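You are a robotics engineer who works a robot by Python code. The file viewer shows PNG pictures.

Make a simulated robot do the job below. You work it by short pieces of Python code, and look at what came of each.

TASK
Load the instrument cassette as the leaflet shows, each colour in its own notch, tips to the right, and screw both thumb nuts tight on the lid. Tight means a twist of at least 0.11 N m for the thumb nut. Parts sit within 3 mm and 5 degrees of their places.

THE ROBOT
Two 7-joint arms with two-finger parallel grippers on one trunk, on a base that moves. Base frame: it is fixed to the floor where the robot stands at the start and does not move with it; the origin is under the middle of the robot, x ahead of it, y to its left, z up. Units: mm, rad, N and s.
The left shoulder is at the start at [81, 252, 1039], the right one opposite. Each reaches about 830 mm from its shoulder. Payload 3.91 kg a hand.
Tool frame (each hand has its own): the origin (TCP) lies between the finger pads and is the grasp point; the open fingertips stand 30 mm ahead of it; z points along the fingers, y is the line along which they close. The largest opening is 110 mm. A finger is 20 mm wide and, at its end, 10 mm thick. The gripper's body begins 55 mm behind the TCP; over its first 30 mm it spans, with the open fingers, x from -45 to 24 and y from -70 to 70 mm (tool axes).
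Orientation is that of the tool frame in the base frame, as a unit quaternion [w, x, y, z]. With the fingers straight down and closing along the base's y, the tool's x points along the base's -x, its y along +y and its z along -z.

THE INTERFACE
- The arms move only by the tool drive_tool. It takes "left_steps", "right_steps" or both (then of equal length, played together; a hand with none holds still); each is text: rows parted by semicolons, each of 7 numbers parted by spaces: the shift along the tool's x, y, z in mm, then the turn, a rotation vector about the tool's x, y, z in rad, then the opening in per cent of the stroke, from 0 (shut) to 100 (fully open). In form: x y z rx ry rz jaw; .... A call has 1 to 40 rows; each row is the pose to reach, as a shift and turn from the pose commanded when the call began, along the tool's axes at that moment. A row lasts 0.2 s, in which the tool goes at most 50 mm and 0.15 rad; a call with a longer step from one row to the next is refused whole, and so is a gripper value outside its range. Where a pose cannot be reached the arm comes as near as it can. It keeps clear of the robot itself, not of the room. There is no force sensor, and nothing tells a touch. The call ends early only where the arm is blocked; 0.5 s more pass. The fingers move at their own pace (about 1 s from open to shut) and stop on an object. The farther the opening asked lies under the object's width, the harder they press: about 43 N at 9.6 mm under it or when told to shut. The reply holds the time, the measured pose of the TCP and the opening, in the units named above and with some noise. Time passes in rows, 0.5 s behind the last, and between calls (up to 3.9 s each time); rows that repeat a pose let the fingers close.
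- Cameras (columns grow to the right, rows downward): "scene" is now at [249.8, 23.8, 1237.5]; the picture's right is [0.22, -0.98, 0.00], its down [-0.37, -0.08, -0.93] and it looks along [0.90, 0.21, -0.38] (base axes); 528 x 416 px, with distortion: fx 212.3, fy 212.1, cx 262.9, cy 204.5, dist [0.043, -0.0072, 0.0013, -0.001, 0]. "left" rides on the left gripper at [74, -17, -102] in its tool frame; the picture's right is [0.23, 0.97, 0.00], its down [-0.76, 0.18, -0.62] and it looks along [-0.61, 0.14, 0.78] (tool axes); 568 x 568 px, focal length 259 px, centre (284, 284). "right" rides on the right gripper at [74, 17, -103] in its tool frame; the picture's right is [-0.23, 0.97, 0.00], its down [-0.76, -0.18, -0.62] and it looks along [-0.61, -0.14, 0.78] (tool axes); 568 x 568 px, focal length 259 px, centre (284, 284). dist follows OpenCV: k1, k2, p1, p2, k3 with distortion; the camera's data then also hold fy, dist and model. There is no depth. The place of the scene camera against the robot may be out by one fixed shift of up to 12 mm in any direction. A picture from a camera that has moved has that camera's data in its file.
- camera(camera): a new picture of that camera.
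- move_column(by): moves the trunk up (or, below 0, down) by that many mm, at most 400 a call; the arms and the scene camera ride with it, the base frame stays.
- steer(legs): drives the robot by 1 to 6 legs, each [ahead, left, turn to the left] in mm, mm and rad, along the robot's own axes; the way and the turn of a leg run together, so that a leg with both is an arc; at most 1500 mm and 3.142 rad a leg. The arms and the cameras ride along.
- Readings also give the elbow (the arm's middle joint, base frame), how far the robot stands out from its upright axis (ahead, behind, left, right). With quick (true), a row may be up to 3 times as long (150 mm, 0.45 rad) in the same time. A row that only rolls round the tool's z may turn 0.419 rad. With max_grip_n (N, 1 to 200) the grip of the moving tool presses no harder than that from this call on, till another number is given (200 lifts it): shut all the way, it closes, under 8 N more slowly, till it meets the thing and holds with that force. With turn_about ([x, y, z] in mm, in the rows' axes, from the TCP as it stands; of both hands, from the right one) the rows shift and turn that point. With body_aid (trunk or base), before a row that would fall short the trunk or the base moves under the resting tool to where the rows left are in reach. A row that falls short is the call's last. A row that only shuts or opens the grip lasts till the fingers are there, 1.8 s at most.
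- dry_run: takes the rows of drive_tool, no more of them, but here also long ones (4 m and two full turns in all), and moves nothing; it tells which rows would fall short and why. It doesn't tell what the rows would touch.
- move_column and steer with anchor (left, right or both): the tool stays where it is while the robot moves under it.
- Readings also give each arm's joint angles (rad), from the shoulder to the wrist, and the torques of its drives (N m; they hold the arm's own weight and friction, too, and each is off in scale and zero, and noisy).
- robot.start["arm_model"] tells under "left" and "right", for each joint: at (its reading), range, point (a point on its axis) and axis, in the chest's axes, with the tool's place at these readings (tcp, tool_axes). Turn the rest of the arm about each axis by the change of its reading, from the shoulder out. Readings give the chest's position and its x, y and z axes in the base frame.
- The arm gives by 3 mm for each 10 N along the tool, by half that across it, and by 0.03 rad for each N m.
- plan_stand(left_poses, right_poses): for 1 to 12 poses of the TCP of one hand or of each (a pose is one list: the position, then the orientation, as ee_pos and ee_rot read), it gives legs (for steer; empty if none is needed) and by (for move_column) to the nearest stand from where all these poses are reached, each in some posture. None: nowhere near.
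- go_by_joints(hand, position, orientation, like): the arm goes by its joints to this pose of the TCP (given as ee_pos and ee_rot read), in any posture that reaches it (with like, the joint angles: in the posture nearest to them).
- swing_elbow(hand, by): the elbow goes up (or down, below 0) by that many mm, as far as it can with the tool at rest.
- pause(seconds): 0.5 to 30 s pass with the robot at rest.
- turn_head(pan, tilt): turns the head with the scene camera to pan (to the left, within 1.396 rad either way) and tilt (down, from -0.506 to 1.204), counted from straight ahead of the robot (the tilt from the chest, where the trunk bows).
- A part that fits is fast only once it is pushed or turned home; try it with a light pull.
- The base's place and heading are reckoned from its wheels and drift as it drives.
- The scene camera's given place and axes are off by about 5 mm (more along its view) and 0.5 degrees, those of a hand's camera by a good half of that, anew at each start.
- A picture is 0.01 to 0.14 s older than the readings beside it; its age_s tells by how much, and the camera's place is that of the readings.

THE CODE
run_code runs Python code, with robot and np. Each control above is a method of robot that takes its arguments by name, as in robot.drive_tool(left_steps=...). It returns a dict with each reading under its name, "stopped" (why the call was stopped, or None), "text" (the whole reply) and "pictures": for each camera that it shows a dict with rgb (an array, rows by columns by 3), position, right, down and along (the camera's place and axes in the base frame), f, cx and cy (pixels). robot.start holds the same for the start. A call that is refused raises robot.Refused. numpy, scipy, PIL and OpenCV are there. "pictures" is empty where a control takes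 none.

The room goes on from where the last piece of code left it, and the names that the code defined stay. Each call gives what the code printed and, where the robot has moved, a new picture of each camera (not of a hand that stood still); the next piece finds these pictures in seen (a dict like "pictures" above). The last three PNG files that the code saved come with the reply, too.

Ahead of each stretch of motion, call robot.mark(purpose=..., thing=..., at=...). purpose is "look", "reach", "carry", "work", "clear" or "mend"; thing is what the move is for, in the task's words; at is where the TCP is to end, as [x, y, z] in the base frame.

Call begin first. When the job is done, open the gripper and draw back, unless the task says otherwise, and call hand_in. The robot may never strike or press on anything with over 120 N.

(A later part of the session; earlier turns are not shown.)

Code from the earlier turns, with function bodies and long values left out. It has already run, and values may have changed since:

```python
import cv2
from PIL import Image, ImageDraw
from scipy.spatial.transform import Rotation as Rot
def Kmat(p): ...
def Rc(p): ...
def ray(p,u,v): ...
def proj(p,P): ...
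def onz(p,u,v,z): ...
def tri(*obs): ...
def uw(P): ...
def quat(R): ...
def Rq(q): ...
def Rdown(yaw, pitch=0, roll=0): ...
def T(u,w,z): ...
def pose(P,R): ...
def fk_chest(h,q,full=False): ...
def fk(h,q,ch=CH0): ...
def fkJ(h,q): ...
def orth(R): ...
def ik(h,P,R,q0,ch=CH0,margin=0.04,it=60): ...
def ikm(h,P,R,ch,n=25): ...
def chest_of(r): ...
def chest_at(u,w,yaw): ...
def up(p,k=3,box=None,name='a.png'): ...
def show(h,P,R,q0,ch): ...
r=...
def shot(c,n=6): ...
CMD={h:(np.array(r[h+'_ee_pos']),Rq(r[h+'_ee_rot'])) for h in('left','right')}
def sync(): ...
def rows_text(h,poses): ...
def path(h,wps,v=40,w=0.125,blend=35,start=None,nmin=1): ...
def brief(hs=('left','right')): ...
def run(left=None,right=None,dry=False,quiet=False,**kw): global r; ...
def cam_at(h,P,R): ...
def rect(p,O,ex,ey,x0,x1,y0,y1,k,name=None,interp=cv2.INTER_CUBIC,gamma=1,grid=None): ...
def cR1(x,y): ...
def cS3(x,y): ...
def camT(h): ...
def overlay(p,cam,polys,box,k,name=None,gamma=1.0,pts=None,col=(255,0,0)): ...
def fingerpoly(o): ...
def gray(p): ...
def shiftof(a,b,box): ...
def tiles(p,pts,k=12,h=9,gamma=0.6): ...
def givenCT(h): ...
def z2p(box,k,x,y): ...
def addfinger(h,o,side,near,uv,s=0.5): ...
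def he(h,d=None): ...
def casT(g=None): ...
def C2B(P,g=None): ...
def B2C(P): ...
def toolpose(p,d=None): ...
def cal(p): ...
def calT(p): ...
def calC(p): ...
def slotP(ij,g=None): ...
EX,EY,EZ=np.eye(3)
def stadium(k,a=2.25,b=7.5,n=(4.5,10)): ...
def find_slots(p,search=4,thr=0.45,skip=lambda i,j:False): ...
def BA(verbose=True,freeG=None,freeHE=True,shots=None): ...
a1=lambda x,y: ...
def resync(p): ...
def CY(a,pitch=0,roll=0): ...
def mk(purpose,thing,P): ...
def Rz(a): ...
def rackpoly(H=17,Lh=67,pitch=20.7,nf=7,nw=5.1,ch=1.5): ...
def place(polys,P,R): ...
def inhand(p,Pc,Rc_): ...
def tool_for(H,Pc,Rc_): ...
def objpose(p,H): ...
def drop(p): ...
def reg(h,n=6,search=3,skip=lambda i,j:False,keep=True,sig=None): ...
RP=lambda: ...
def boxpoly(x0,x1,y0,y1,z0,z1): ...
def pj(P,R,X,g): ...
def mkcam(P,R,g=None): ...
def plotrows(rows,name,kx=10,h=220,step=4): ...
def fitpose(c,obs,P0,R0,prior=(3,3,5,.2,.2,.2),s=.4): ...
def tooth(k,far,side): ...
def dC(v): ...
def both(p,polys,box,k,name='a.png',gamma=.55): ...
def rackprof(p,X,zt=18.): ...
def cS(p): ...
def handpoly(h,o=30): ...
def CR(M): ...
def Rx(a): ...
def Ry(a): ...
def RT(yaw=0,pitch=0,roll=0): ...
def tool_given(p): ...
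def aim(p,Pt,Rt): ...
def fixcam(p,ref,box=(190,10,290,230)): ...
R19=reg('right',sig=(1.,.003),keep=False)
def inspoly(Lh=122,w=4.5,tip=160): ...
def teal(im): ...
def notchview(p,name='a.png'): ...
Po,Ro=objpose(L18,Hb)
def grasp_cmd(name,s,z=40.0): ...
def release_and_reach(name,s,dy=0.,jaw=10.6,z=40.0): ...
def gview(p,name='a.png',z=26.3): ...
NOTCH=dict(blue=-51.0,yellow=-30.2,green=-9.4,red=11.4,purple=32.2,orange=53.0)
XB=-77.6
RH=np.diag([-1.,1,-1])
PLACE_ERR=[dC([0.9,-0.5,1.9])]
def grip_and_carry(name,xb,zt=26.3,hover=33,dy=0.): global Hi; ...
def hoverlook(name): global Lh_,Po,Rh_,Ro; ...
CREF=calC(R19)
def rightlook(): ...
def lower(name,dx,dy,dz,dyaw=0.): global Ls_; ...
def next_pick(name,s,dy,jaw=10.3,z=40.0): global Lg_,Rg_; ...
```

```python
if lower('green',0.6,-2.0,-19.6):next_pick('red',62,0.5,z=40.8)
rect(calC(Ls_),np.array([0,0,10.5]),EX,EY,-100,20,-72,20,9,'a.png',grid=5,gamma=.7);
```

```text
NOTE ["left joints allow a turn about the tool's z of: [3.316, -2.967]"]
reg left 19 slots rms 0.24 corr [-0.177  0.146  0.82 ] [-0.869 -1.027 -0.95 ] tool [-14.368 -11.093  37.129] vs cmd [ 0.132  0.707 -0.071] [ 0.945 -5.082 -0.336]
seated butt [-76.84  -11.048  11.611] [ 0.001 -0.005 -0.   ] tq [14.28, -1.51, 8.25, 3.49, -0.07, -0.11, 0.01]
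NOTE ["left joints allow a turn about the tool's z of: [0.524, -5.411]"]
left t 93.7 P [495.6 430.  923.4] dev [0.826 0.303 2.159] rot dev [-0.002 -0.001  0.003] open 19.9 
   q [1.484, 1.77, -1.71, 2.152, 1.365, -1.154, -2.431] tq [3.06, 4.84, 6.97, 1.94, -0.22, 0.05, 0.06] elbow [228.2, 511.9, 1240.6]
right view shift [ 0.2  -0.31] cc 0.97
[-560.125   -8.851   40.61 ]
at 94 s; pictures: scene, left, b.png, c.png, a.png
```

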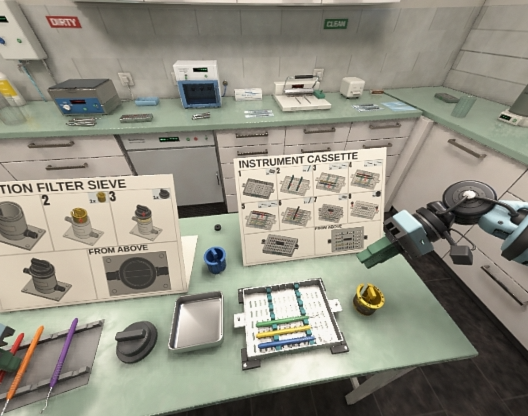

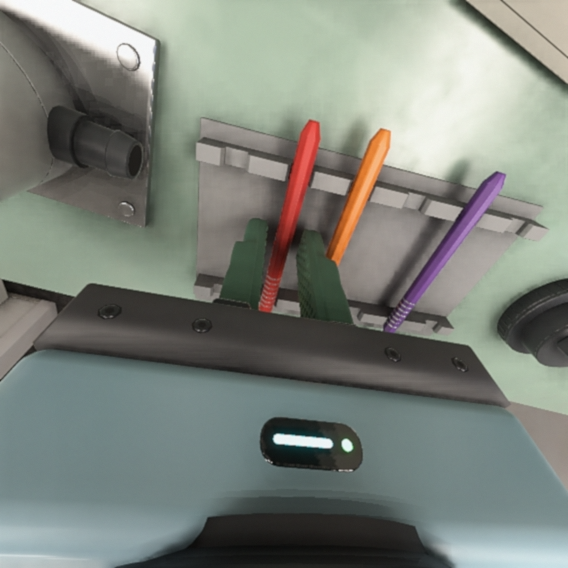

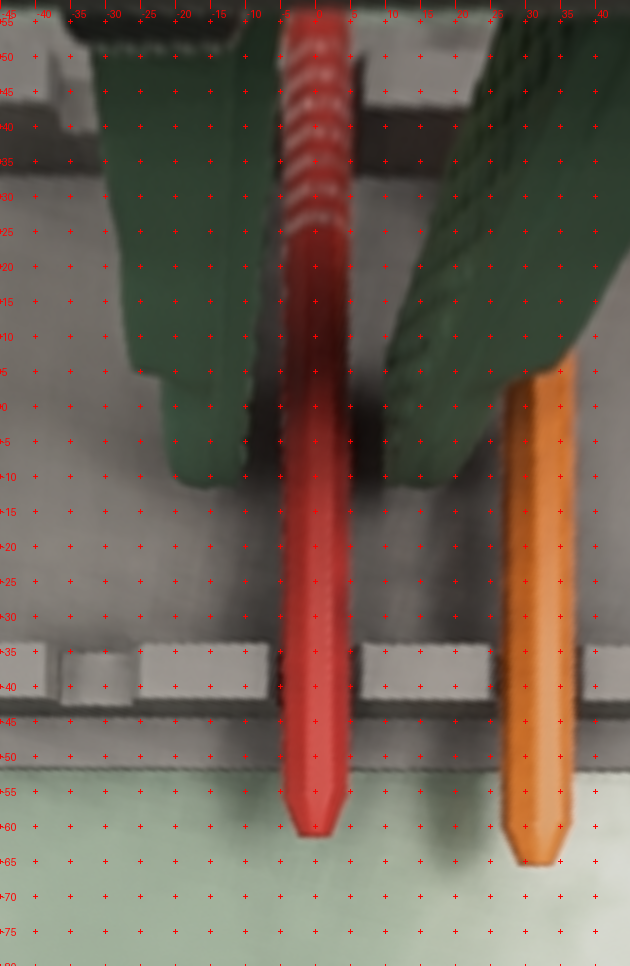

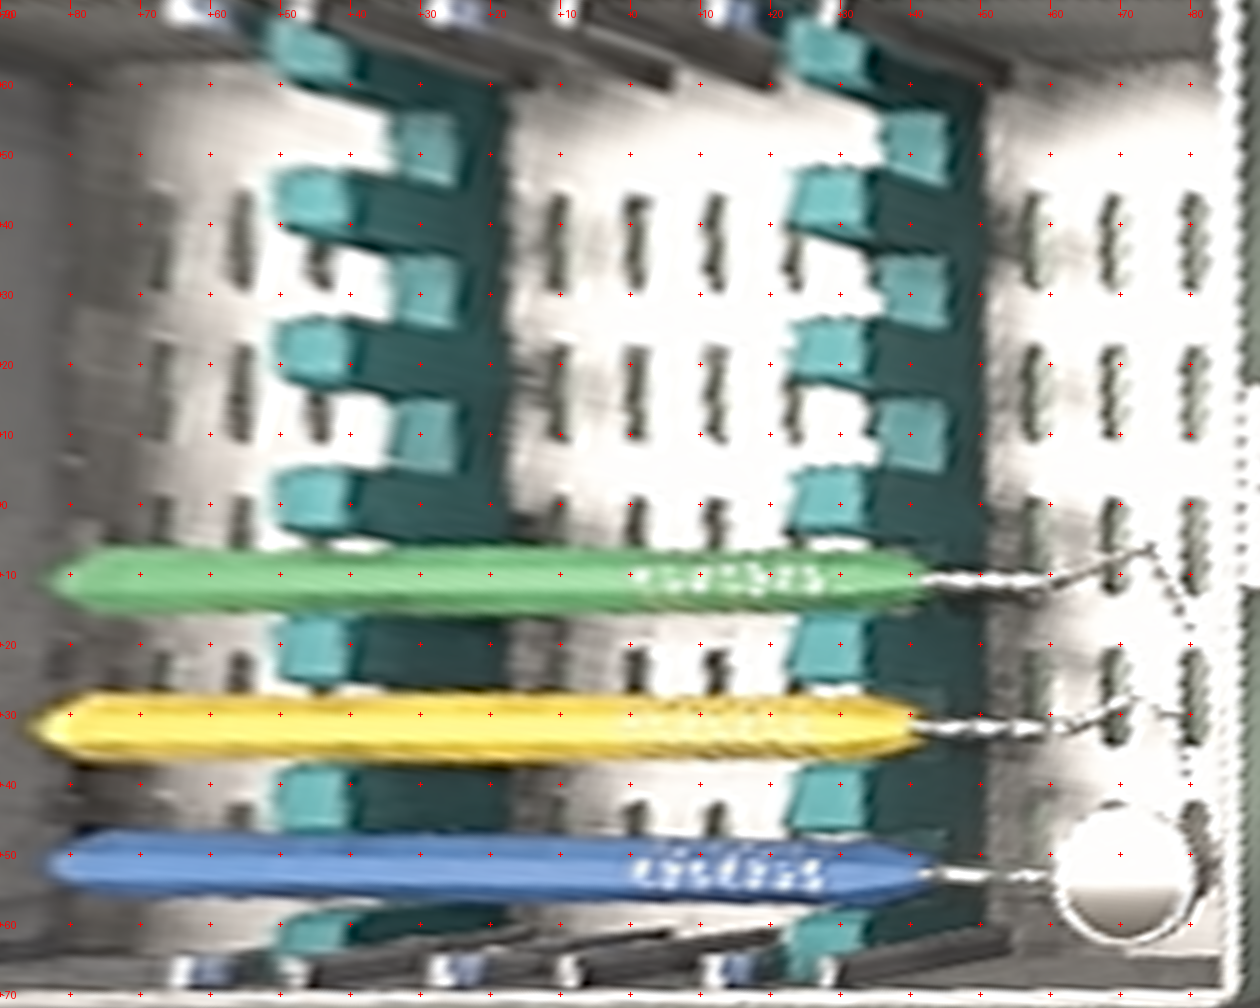

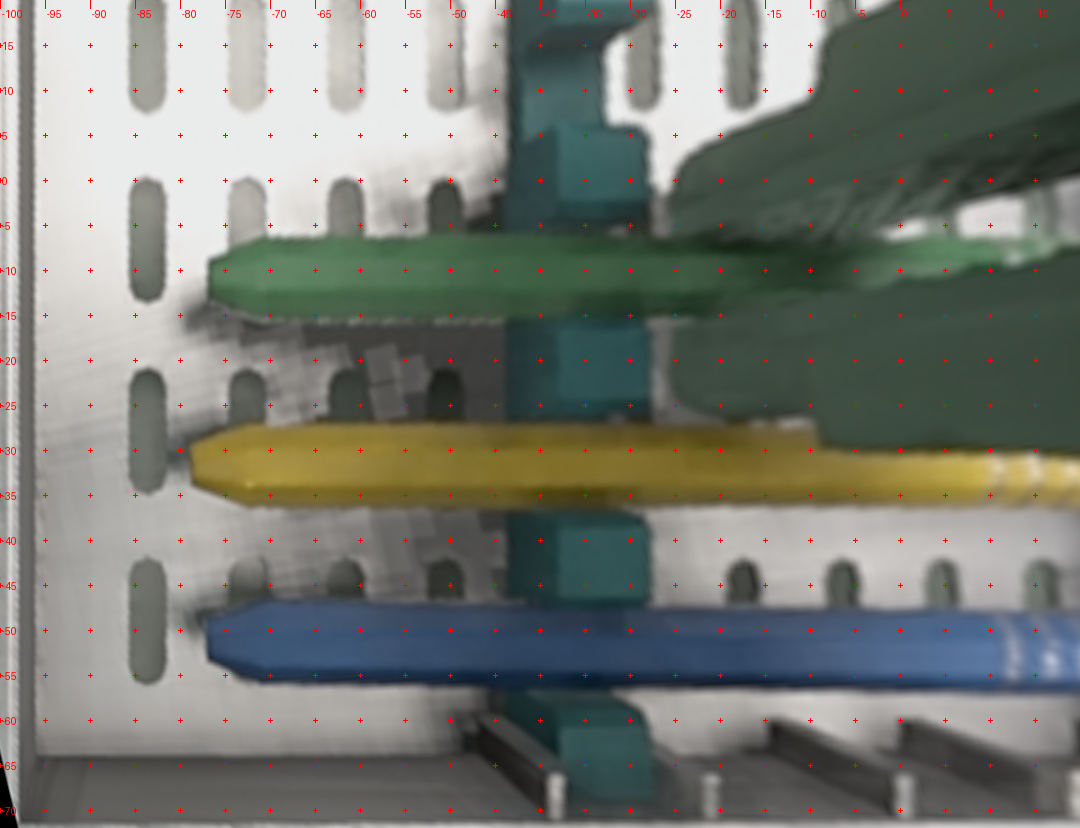

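```python
NOTCH.update(red=10.6,purple=31.4,orange=52.2)
PLACE_ERR.append(dC([0.0,0.6,0.7]))
if grip_and_carry('red',61.1,zt=26.9,dy=0.2):hoverlook('red')
```

```text
NOTE ["left joints allow a turn about the tool's z of: [0.524, -5.411]"]
opening 8.3
NOTE ["left joints allow a turn about the tool's z of: [3.142, -2.967]"]
left t 98.9 P [ 599.9 -101.3  941.5] dev [0.267 2.39  0.845] rot dev [ 0.004  0.002 -0.006] open 8.2 
   q [1.531, 0.148, -1.611, 1.773, 1.293, -1.552, 0.206] tq [15.42, -0.77, 8.57, 2.66, -0.22, 0.04, -0.01] elbow [586.4, 205.5, 1146.0]
reg left 17 slots rms 0.28 corr [-0.219  0.433 -0.817] [-0.227 -0.343  1.428] tool [-19.567  10.697  58.737] vs cmd [-3.067  0.497 -0.463] [-0.015  4.531 -3.131]
right view shift [ 0.57 -0.29] cc 0.92
butt [-80.788  10.888  32.114] tilt/yaw [-0.     0.005 -0.003] at racks [-38.788  10.757  31.923] [32.21  10.535 31.602]
at 99 s; pictures: scene, left, a.png, b.png
```

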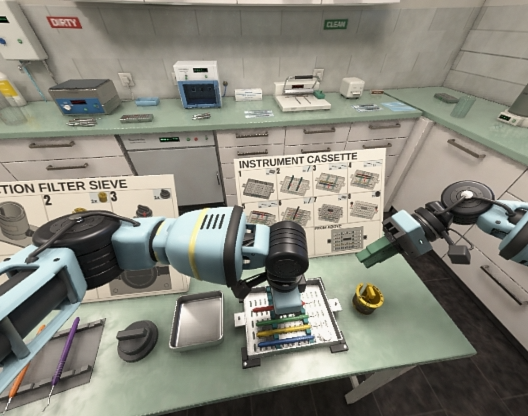

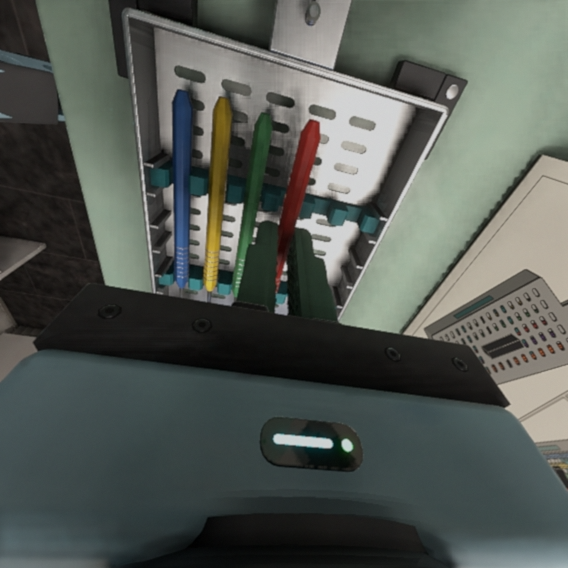

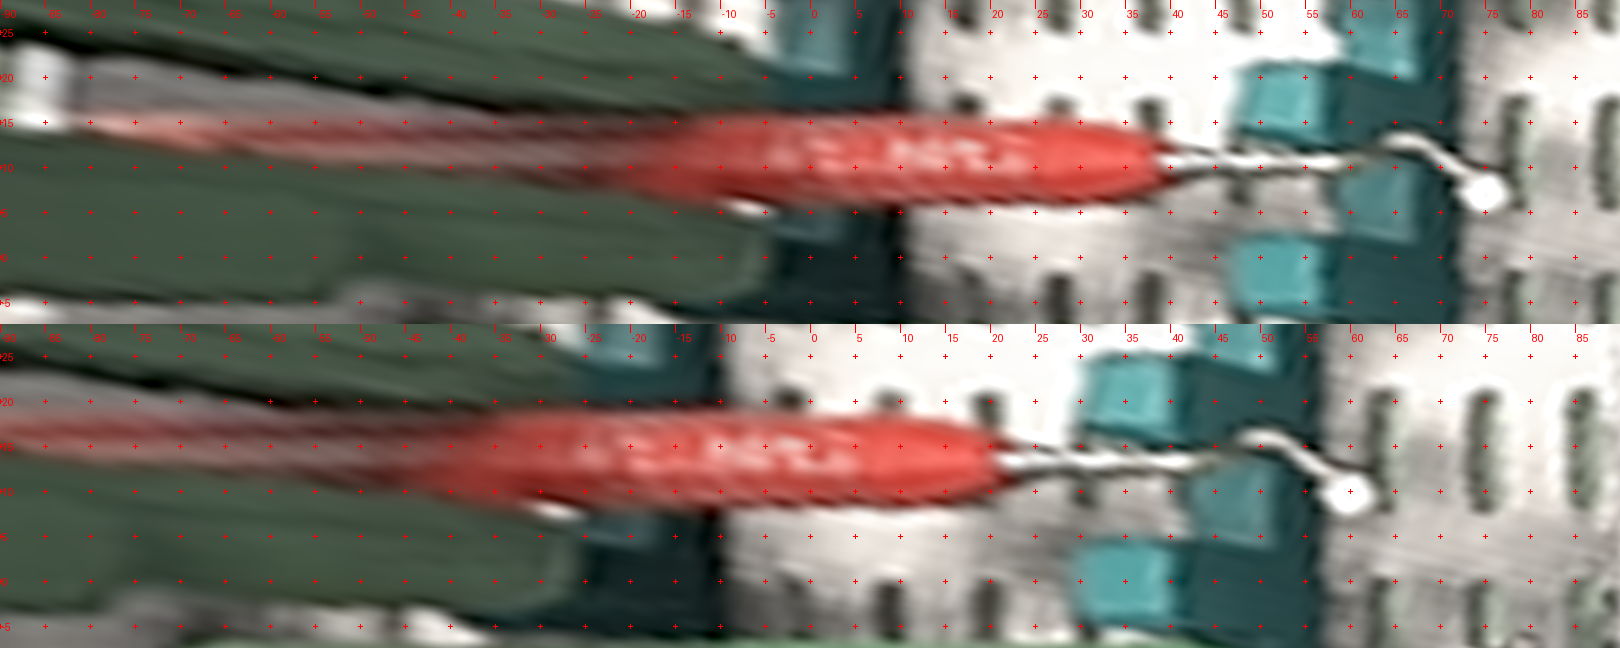

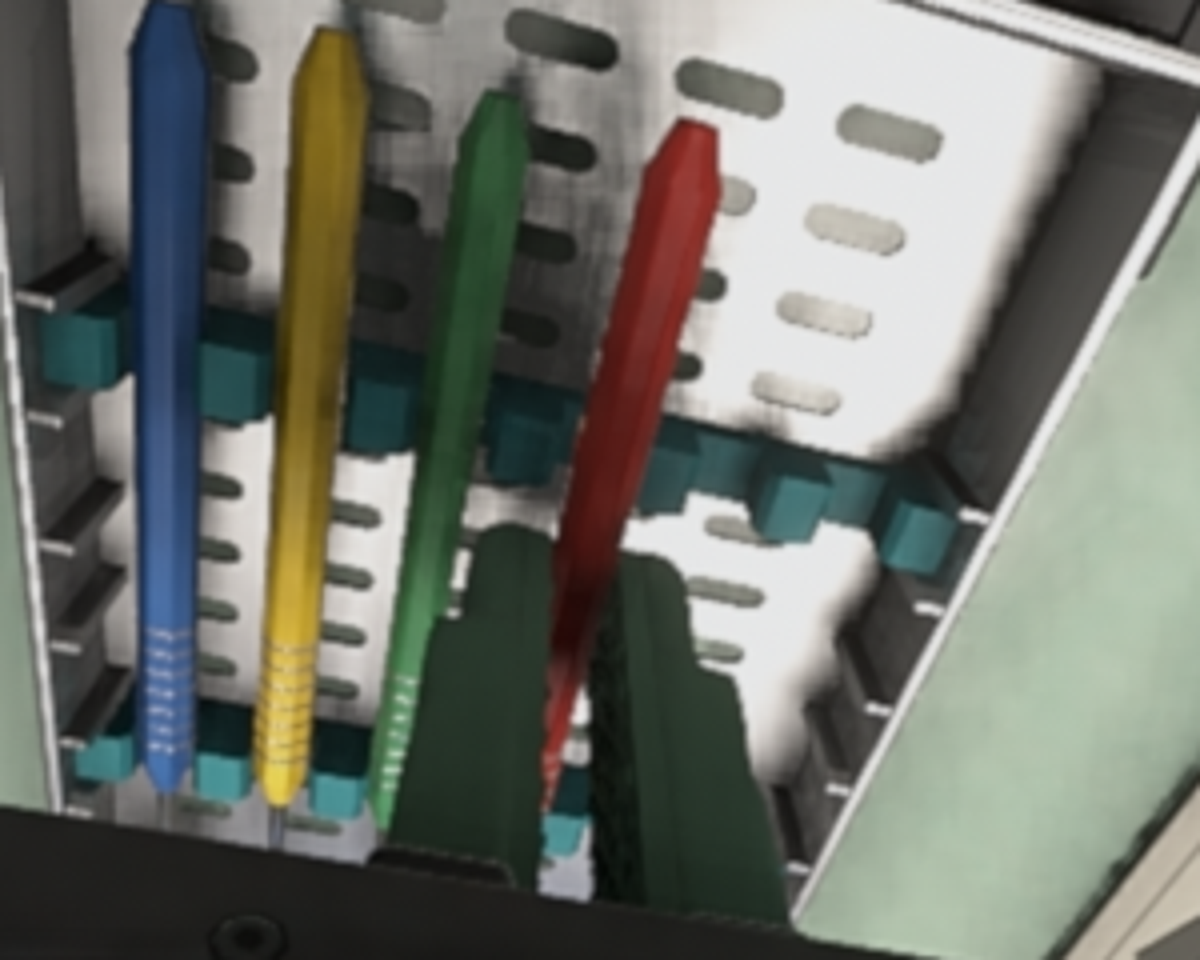

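```python
ok=lower('red',1.8,0.0,-21.2);P,R=objpose(Ls_,Hi)
rect(calC(Ls_),np.array([0,0,10.5]),EX,EY,-100,20,-72,40,8,'a.png',grid=5,gamma=.7)
if ok and abs(P[0]-XB)<1.2:next_pick('orange',11,0.5,z=40.2)
```

```text
NOTE ["left joints allow a turn about the tool's z of: [3.142, -3.142]"]
reg left 18 slots rms 0.24 corr [-0.645  0.389  0.036] [-1.146  0.226 -0.876] tool [-14.604  10.895  38.82 ] vs cmd [0.096 0.695 0.82 ] [1.804 3.225 4.697]
seated butt [-75.79   10.656  12.117] [0.002 0.003 0.005] tq [14.62, -1.59, 8.37, 2.62, -0.16, -0.02, 0.02]
at 100 s; pictures: scene, left, a.png
```

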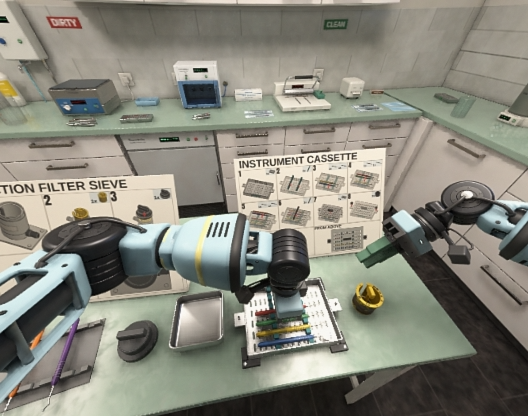

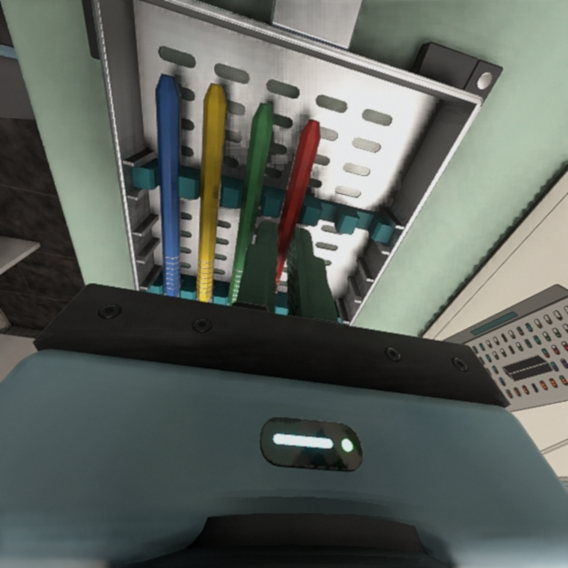

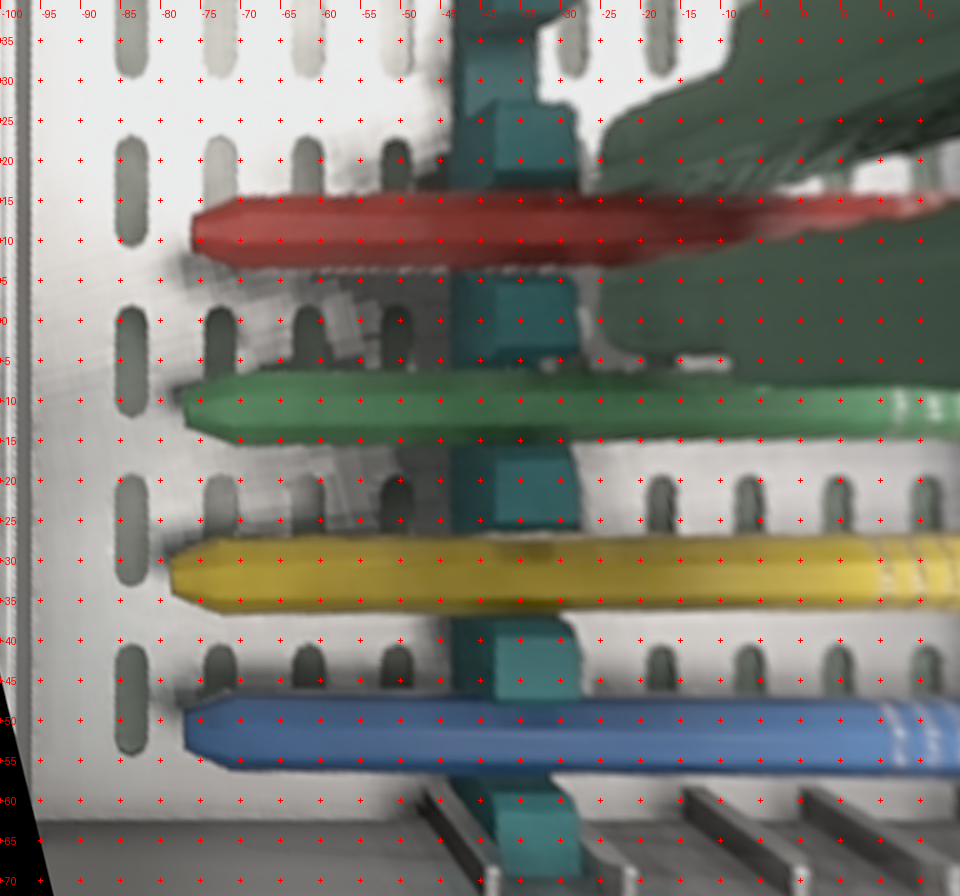

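```python
P0_,R0_=CMD['left'];Pq=P0_+dC([-1.4,-0.2,-0.8])
mk('carry','red instrument into its notch',Pq);run(left=[(Pq,R0_,0),(Pq,R0_,0)],quiet=True)
Ls_=reg('left',search=3,sig=(1.5,.003),keep=False);print(objpose(Ls_,Hi)[0])
next_pick('orange',10,0.5,z=40.2)
```

```text
NOTE ["left joints allow a turn about the tool's z of: [3.142, -3.142]"]
reg left 19 slots rms 0.3 corr [-0.083 -0.198  0.247] [-1.141  0.03  -0.693] tool [-15.429  10.999  38.208] vs cmd [0.671 0.999 1.008] [2.08 1.49 4.5 ]
[-76.568  10.78   11.399]
NOTE ["left joints allow a turn about the tool's z of: [0.524, -5.236]"]
left t 106.1 P [558.3 413.4 921.9] dev [ 0.62  -2.368  1.259] rot dev [ 0.    -0.001  0.005] open 21.3 
   q [1.431, 1.569, -1.6, 2.012, 1.396, -1.213, -2.379] tq [6.31, 5.59, 7.78, 1.48, -0.14, 0.01, -0.03] elbow [290.5, 518.9, 1224.9]
right view shift [ 0.18 -0.25] cc 0.97
[-534.25    50.576   40.118]
at 106 s; pictures: scene, left, b.png, c.png
```

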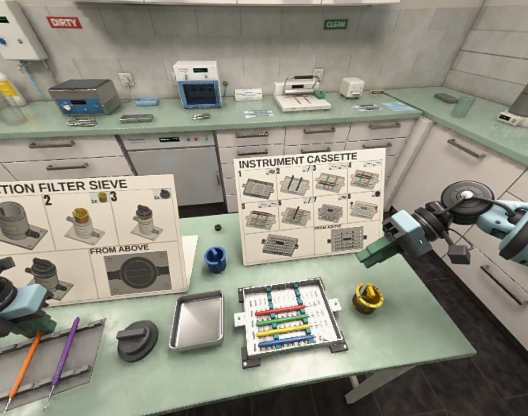

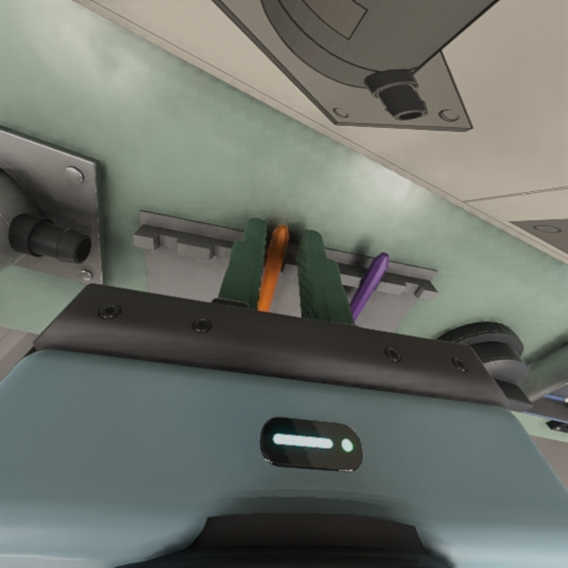

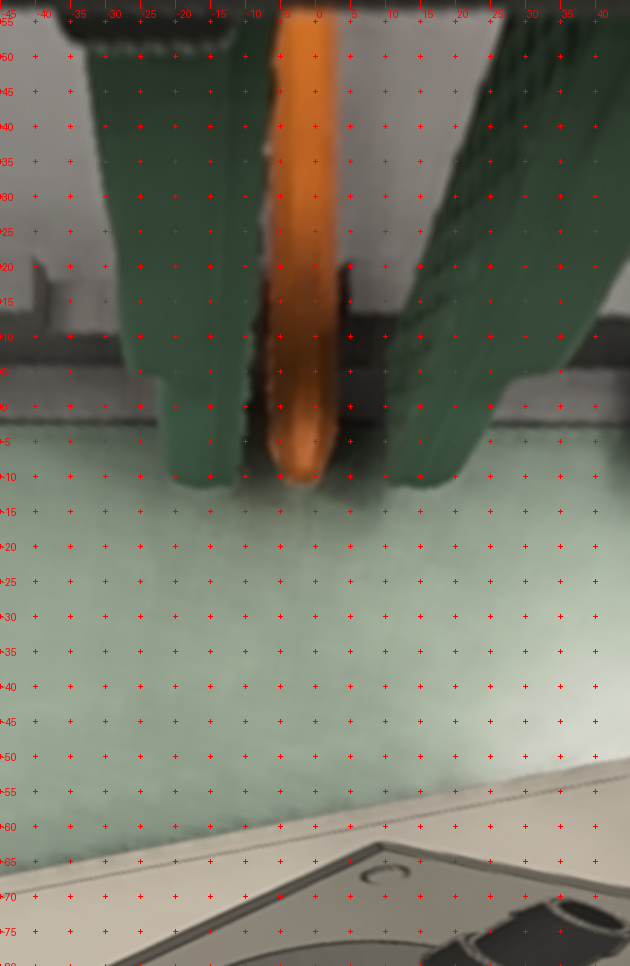

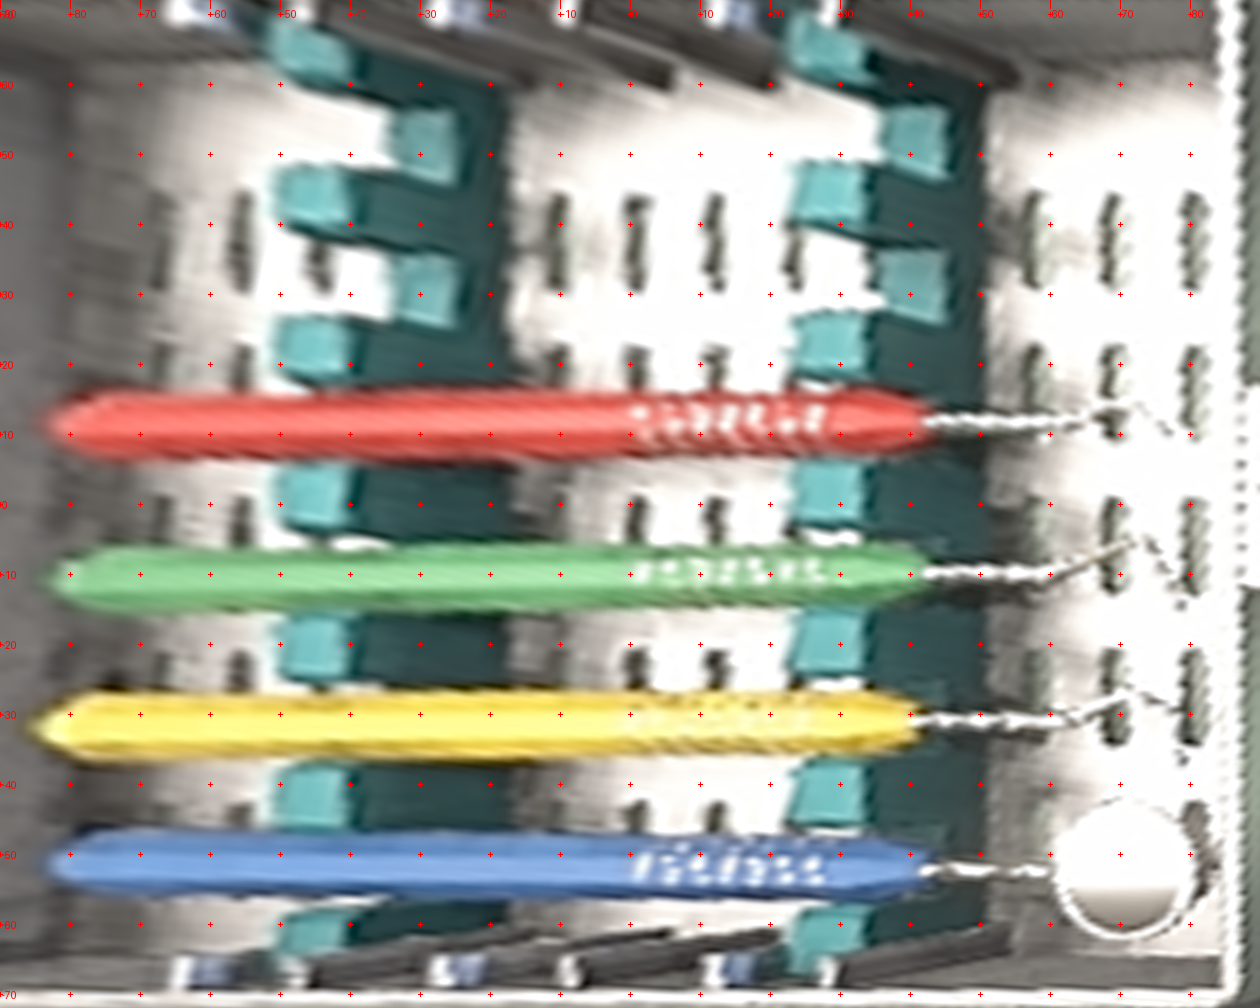

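```python
import inspect
if grip_and_carry('orange',10.2,26.7,36,dy=-0.1):
    hoverlook('orange')
```

```text
NOTE ["left joints allow a turn about the tool's z of: [0.524, -5.236]"]
opening 8.7
NOTE ["left joints allow a turn about the tool's z of: [3.142, -3.142]"]
left t 110.9 P [633.  -47.3 945.1] dev [ 0.634 -0.399  1.645] rot dev [ 0.001  0.002 -0.003] open 8.6 
   q [1.56, 0.297, -1.607, 1.794, 1.326, -1.522, 0.082] tq [15.47, 0.03, 8.42, 2.54, -0.2, 0.04, -0.01] elbow [581.5, 254.8, 1158.4]
reg left 21 slots rms 0.25 corr [-0.098 -0.04   0.399] [-0.45  -0.703  0.628] tool [-66.71   52.162  63.15 ] vs cmd [0.69  0.662 1.15 ] [-1.009  1.927 -2.861]
right view shift [ 0.58 -0.43] cc 0.92
butt [-76.961  52.165  36.47 ] tilt/yaw [-0.001  0.002 -0.003] at racks [-34.961  52.045  36.389] [36.038 51.841 36.252]
at 111 s; pictures: scene, left, a.png, b.png
```

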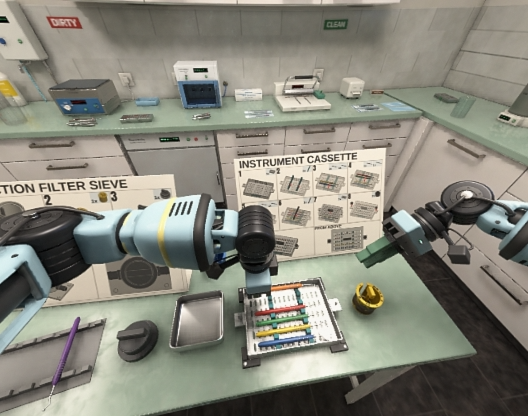

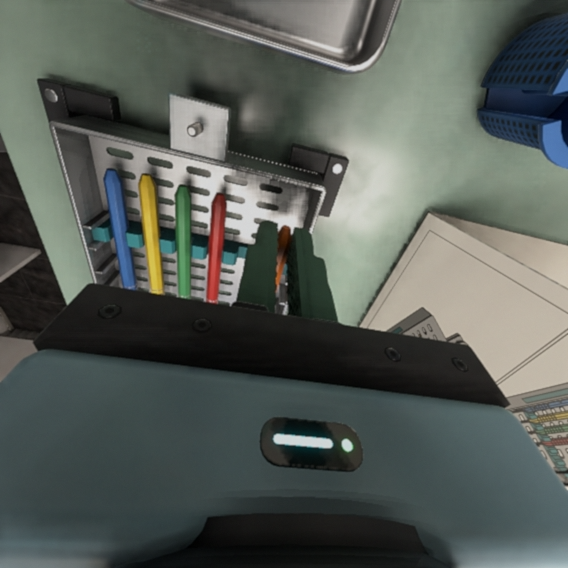

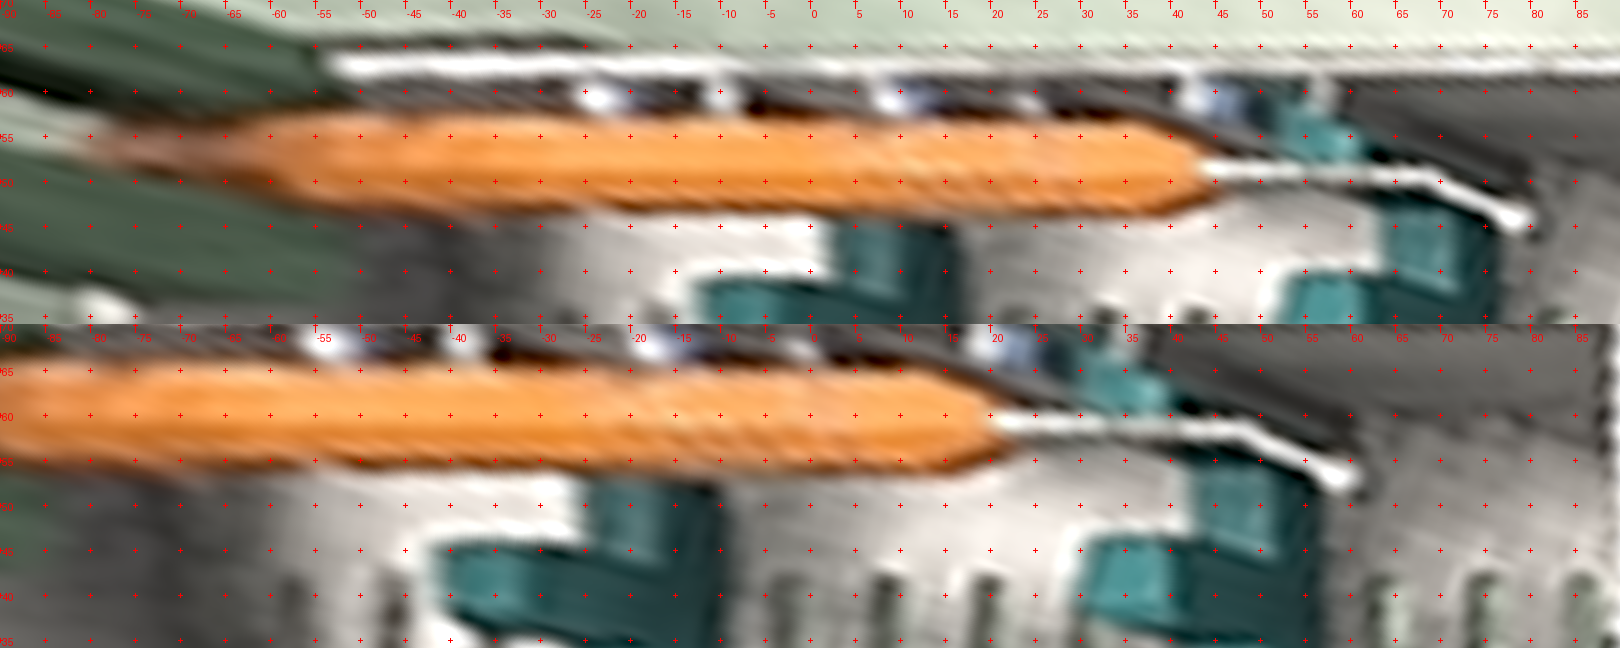

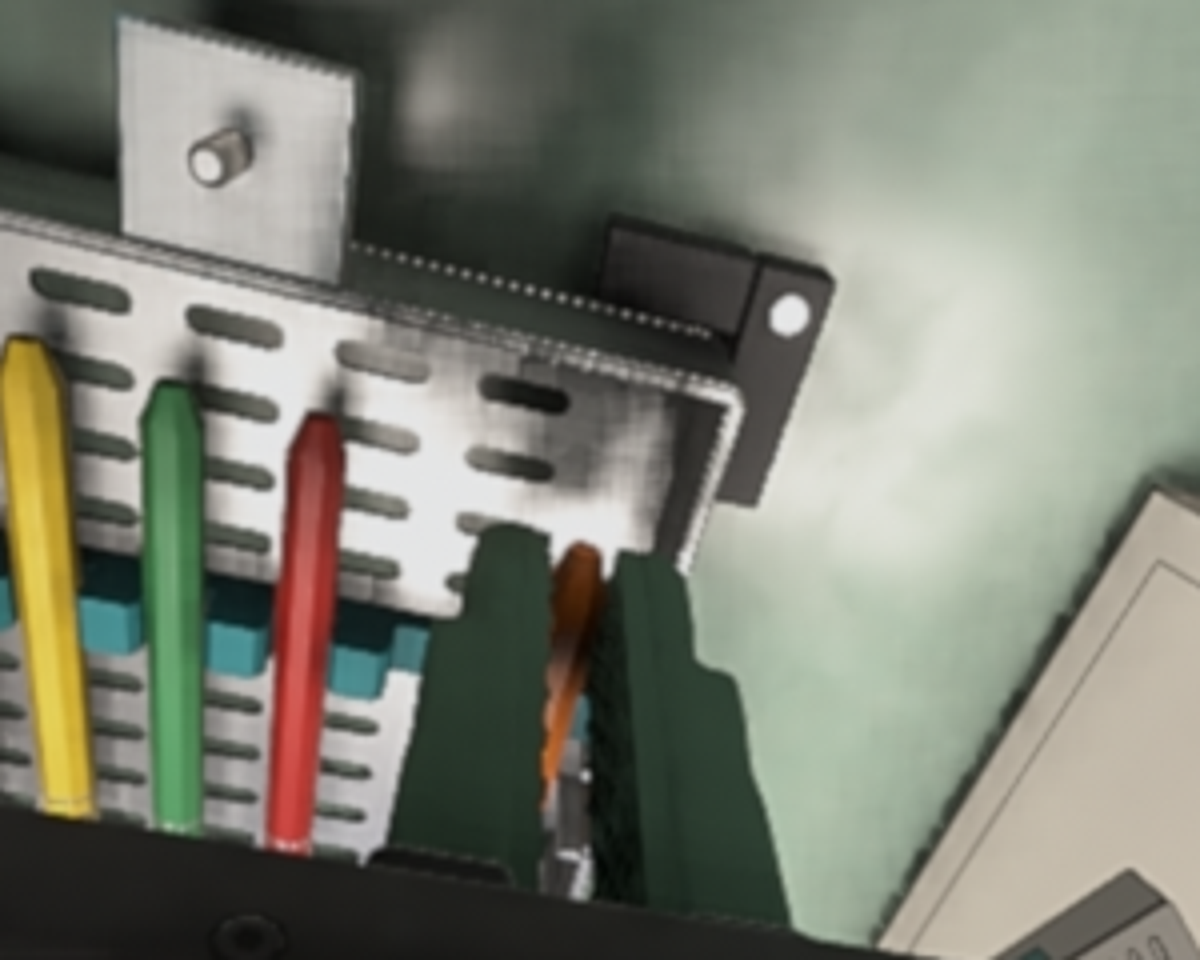

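```python
ok=lower('orange',-0.3,0.0,-25.0,dyaw=0.008);print(ok)
Rh_=rightlook();rect(Rh_,np.array([0,0,10.5]),EX,EY,-90,90,-72,72,7,'c.png',grid=10,gamma=.8);up(Ls_,4,(140,90,440,330),'b.png')
```

```text
NOTE ["left joints allow a turn about the tool's z of: [3.142, -3.142]"]
reg left 16 slots rms 0.92 corr [-0.835 -0.972  0.325] [-0.564 -0.789 -1.366] tool [-66.563  52.285  38.061] vs cmd [1.137 0.785 1.061] [-2.085  2.17  -4.227]
seated butt [-76.821  52.191  11.383] [-0.002  0.002  0.004] tq [14.52, 0.13, 8.1, 2.72, -0.18, -0.05, -0.03]
True
right view shift [ 0.31 -0.35] cc 0.92
at 112 s; pictures: scene, left, c.png, b.png
```

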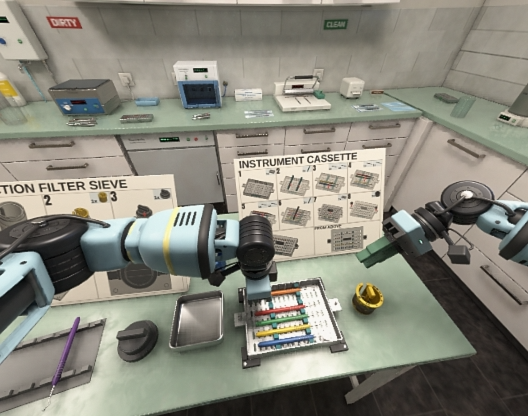

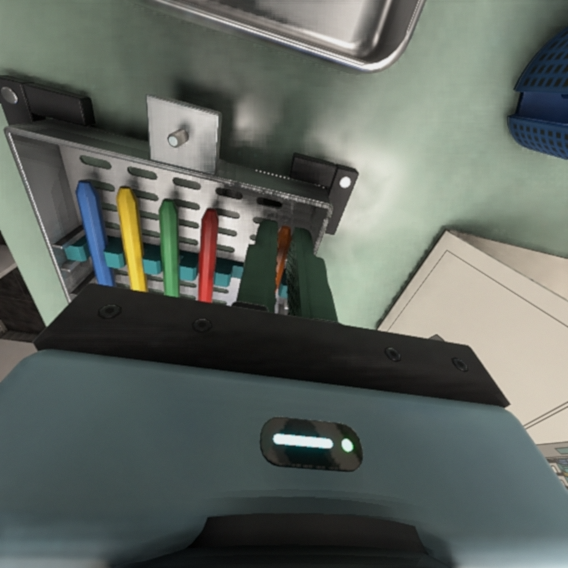

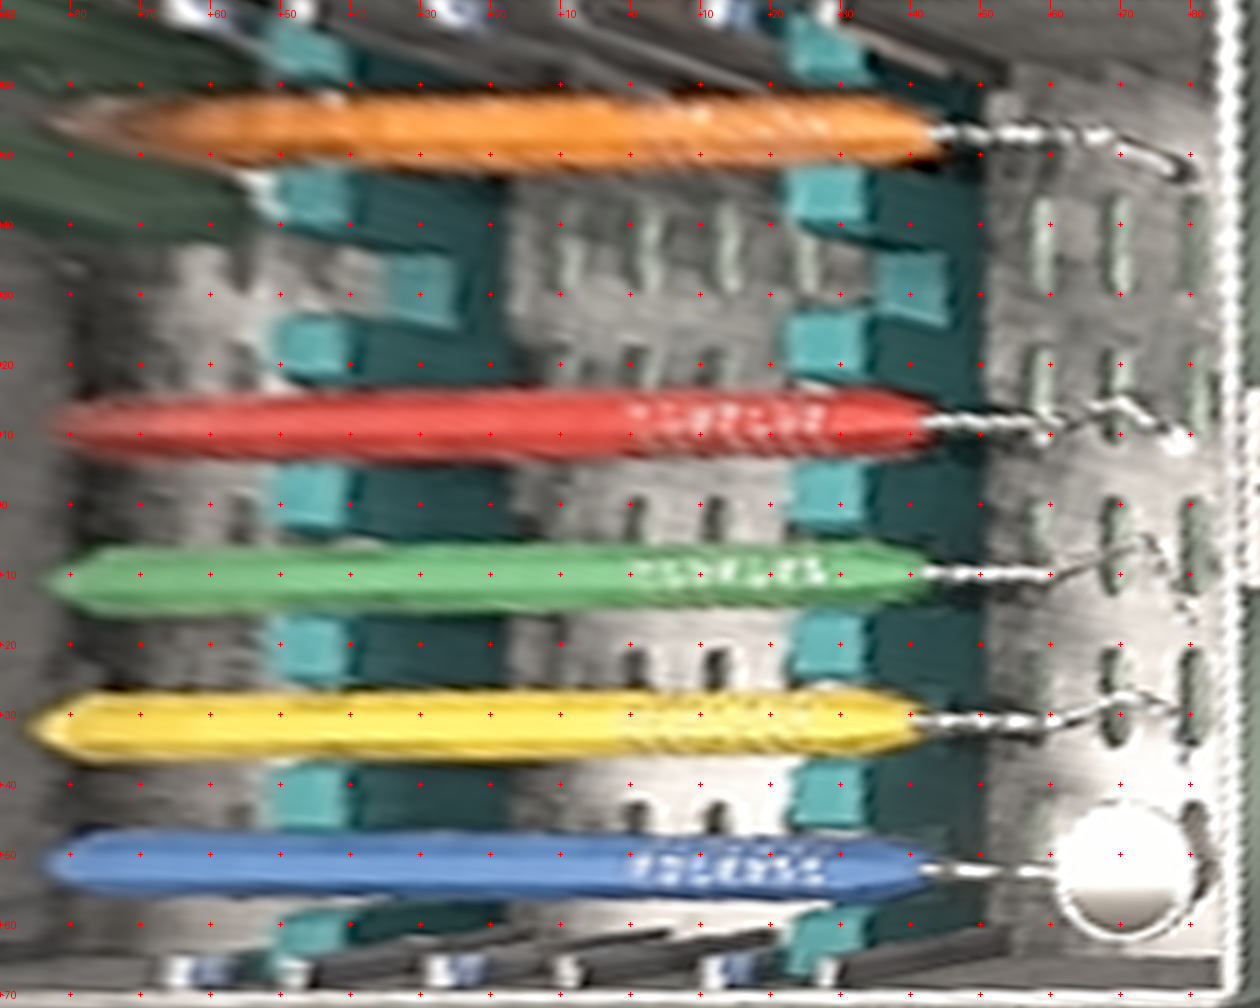

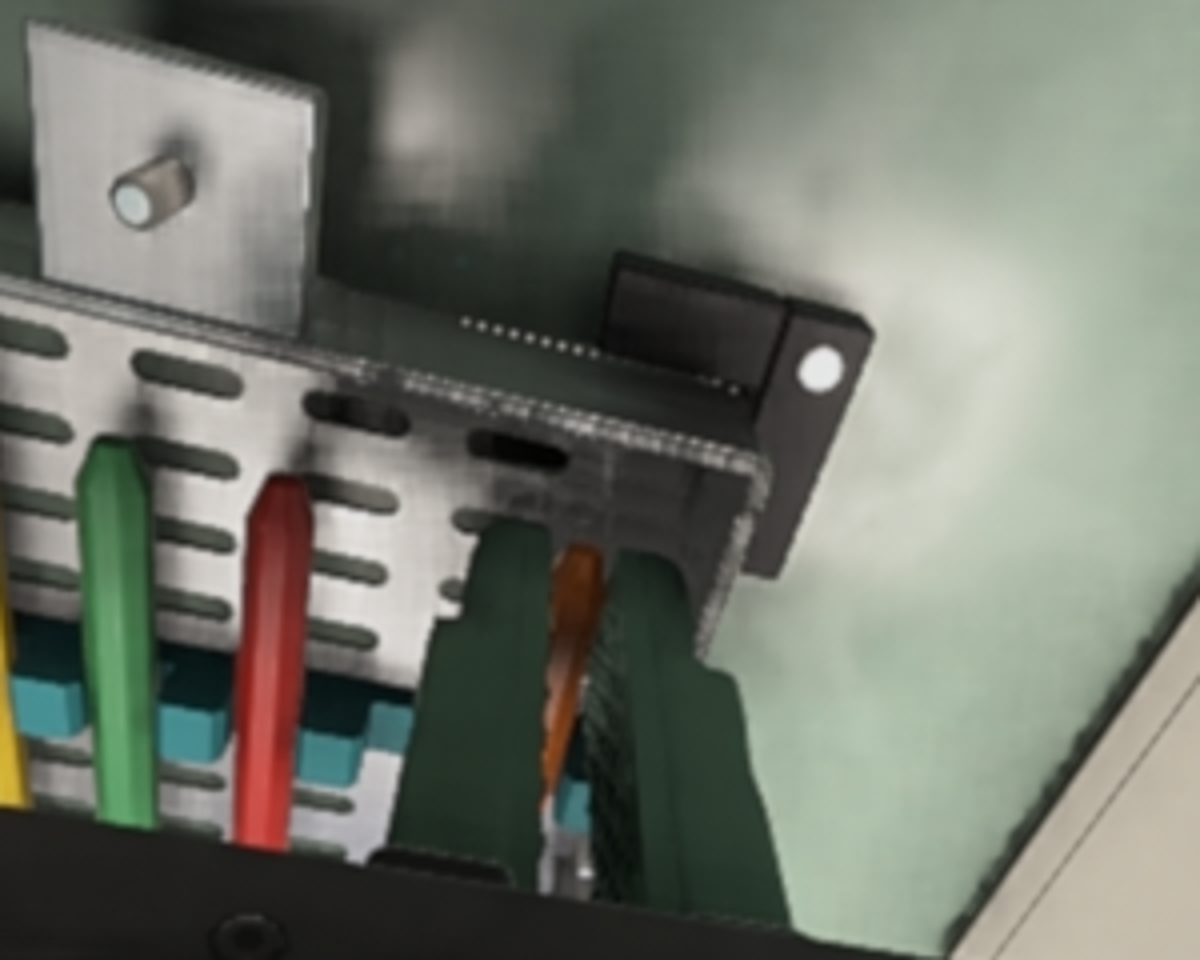

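```python
next_pick('purple',62,-0.4,z=40.5)
```

```text
NOTE ["left joints allow a turn about the tool's z of: [0.873, -5.061]"]
left t 117.4 P [522.1 339.5 922.1] dev [-0.688  0.009  1.159] rot dev [-0.002  0.001 -0.001] open 21.3 
   q [1.45, 1.553, -1.672, 2.267, 1.271, -1.234, -2.096] tq [6.14, 5.25, 7.02, 2.16, -0.02, -0.1, -0.03] elbow [294.6, 515.3, 1221.3]
right view shift [ 0.18 -0.29] cc 0.97
[-466.886    3.772   39.556]
at 117 s; pictures: scene, left, b.png, c.png
```

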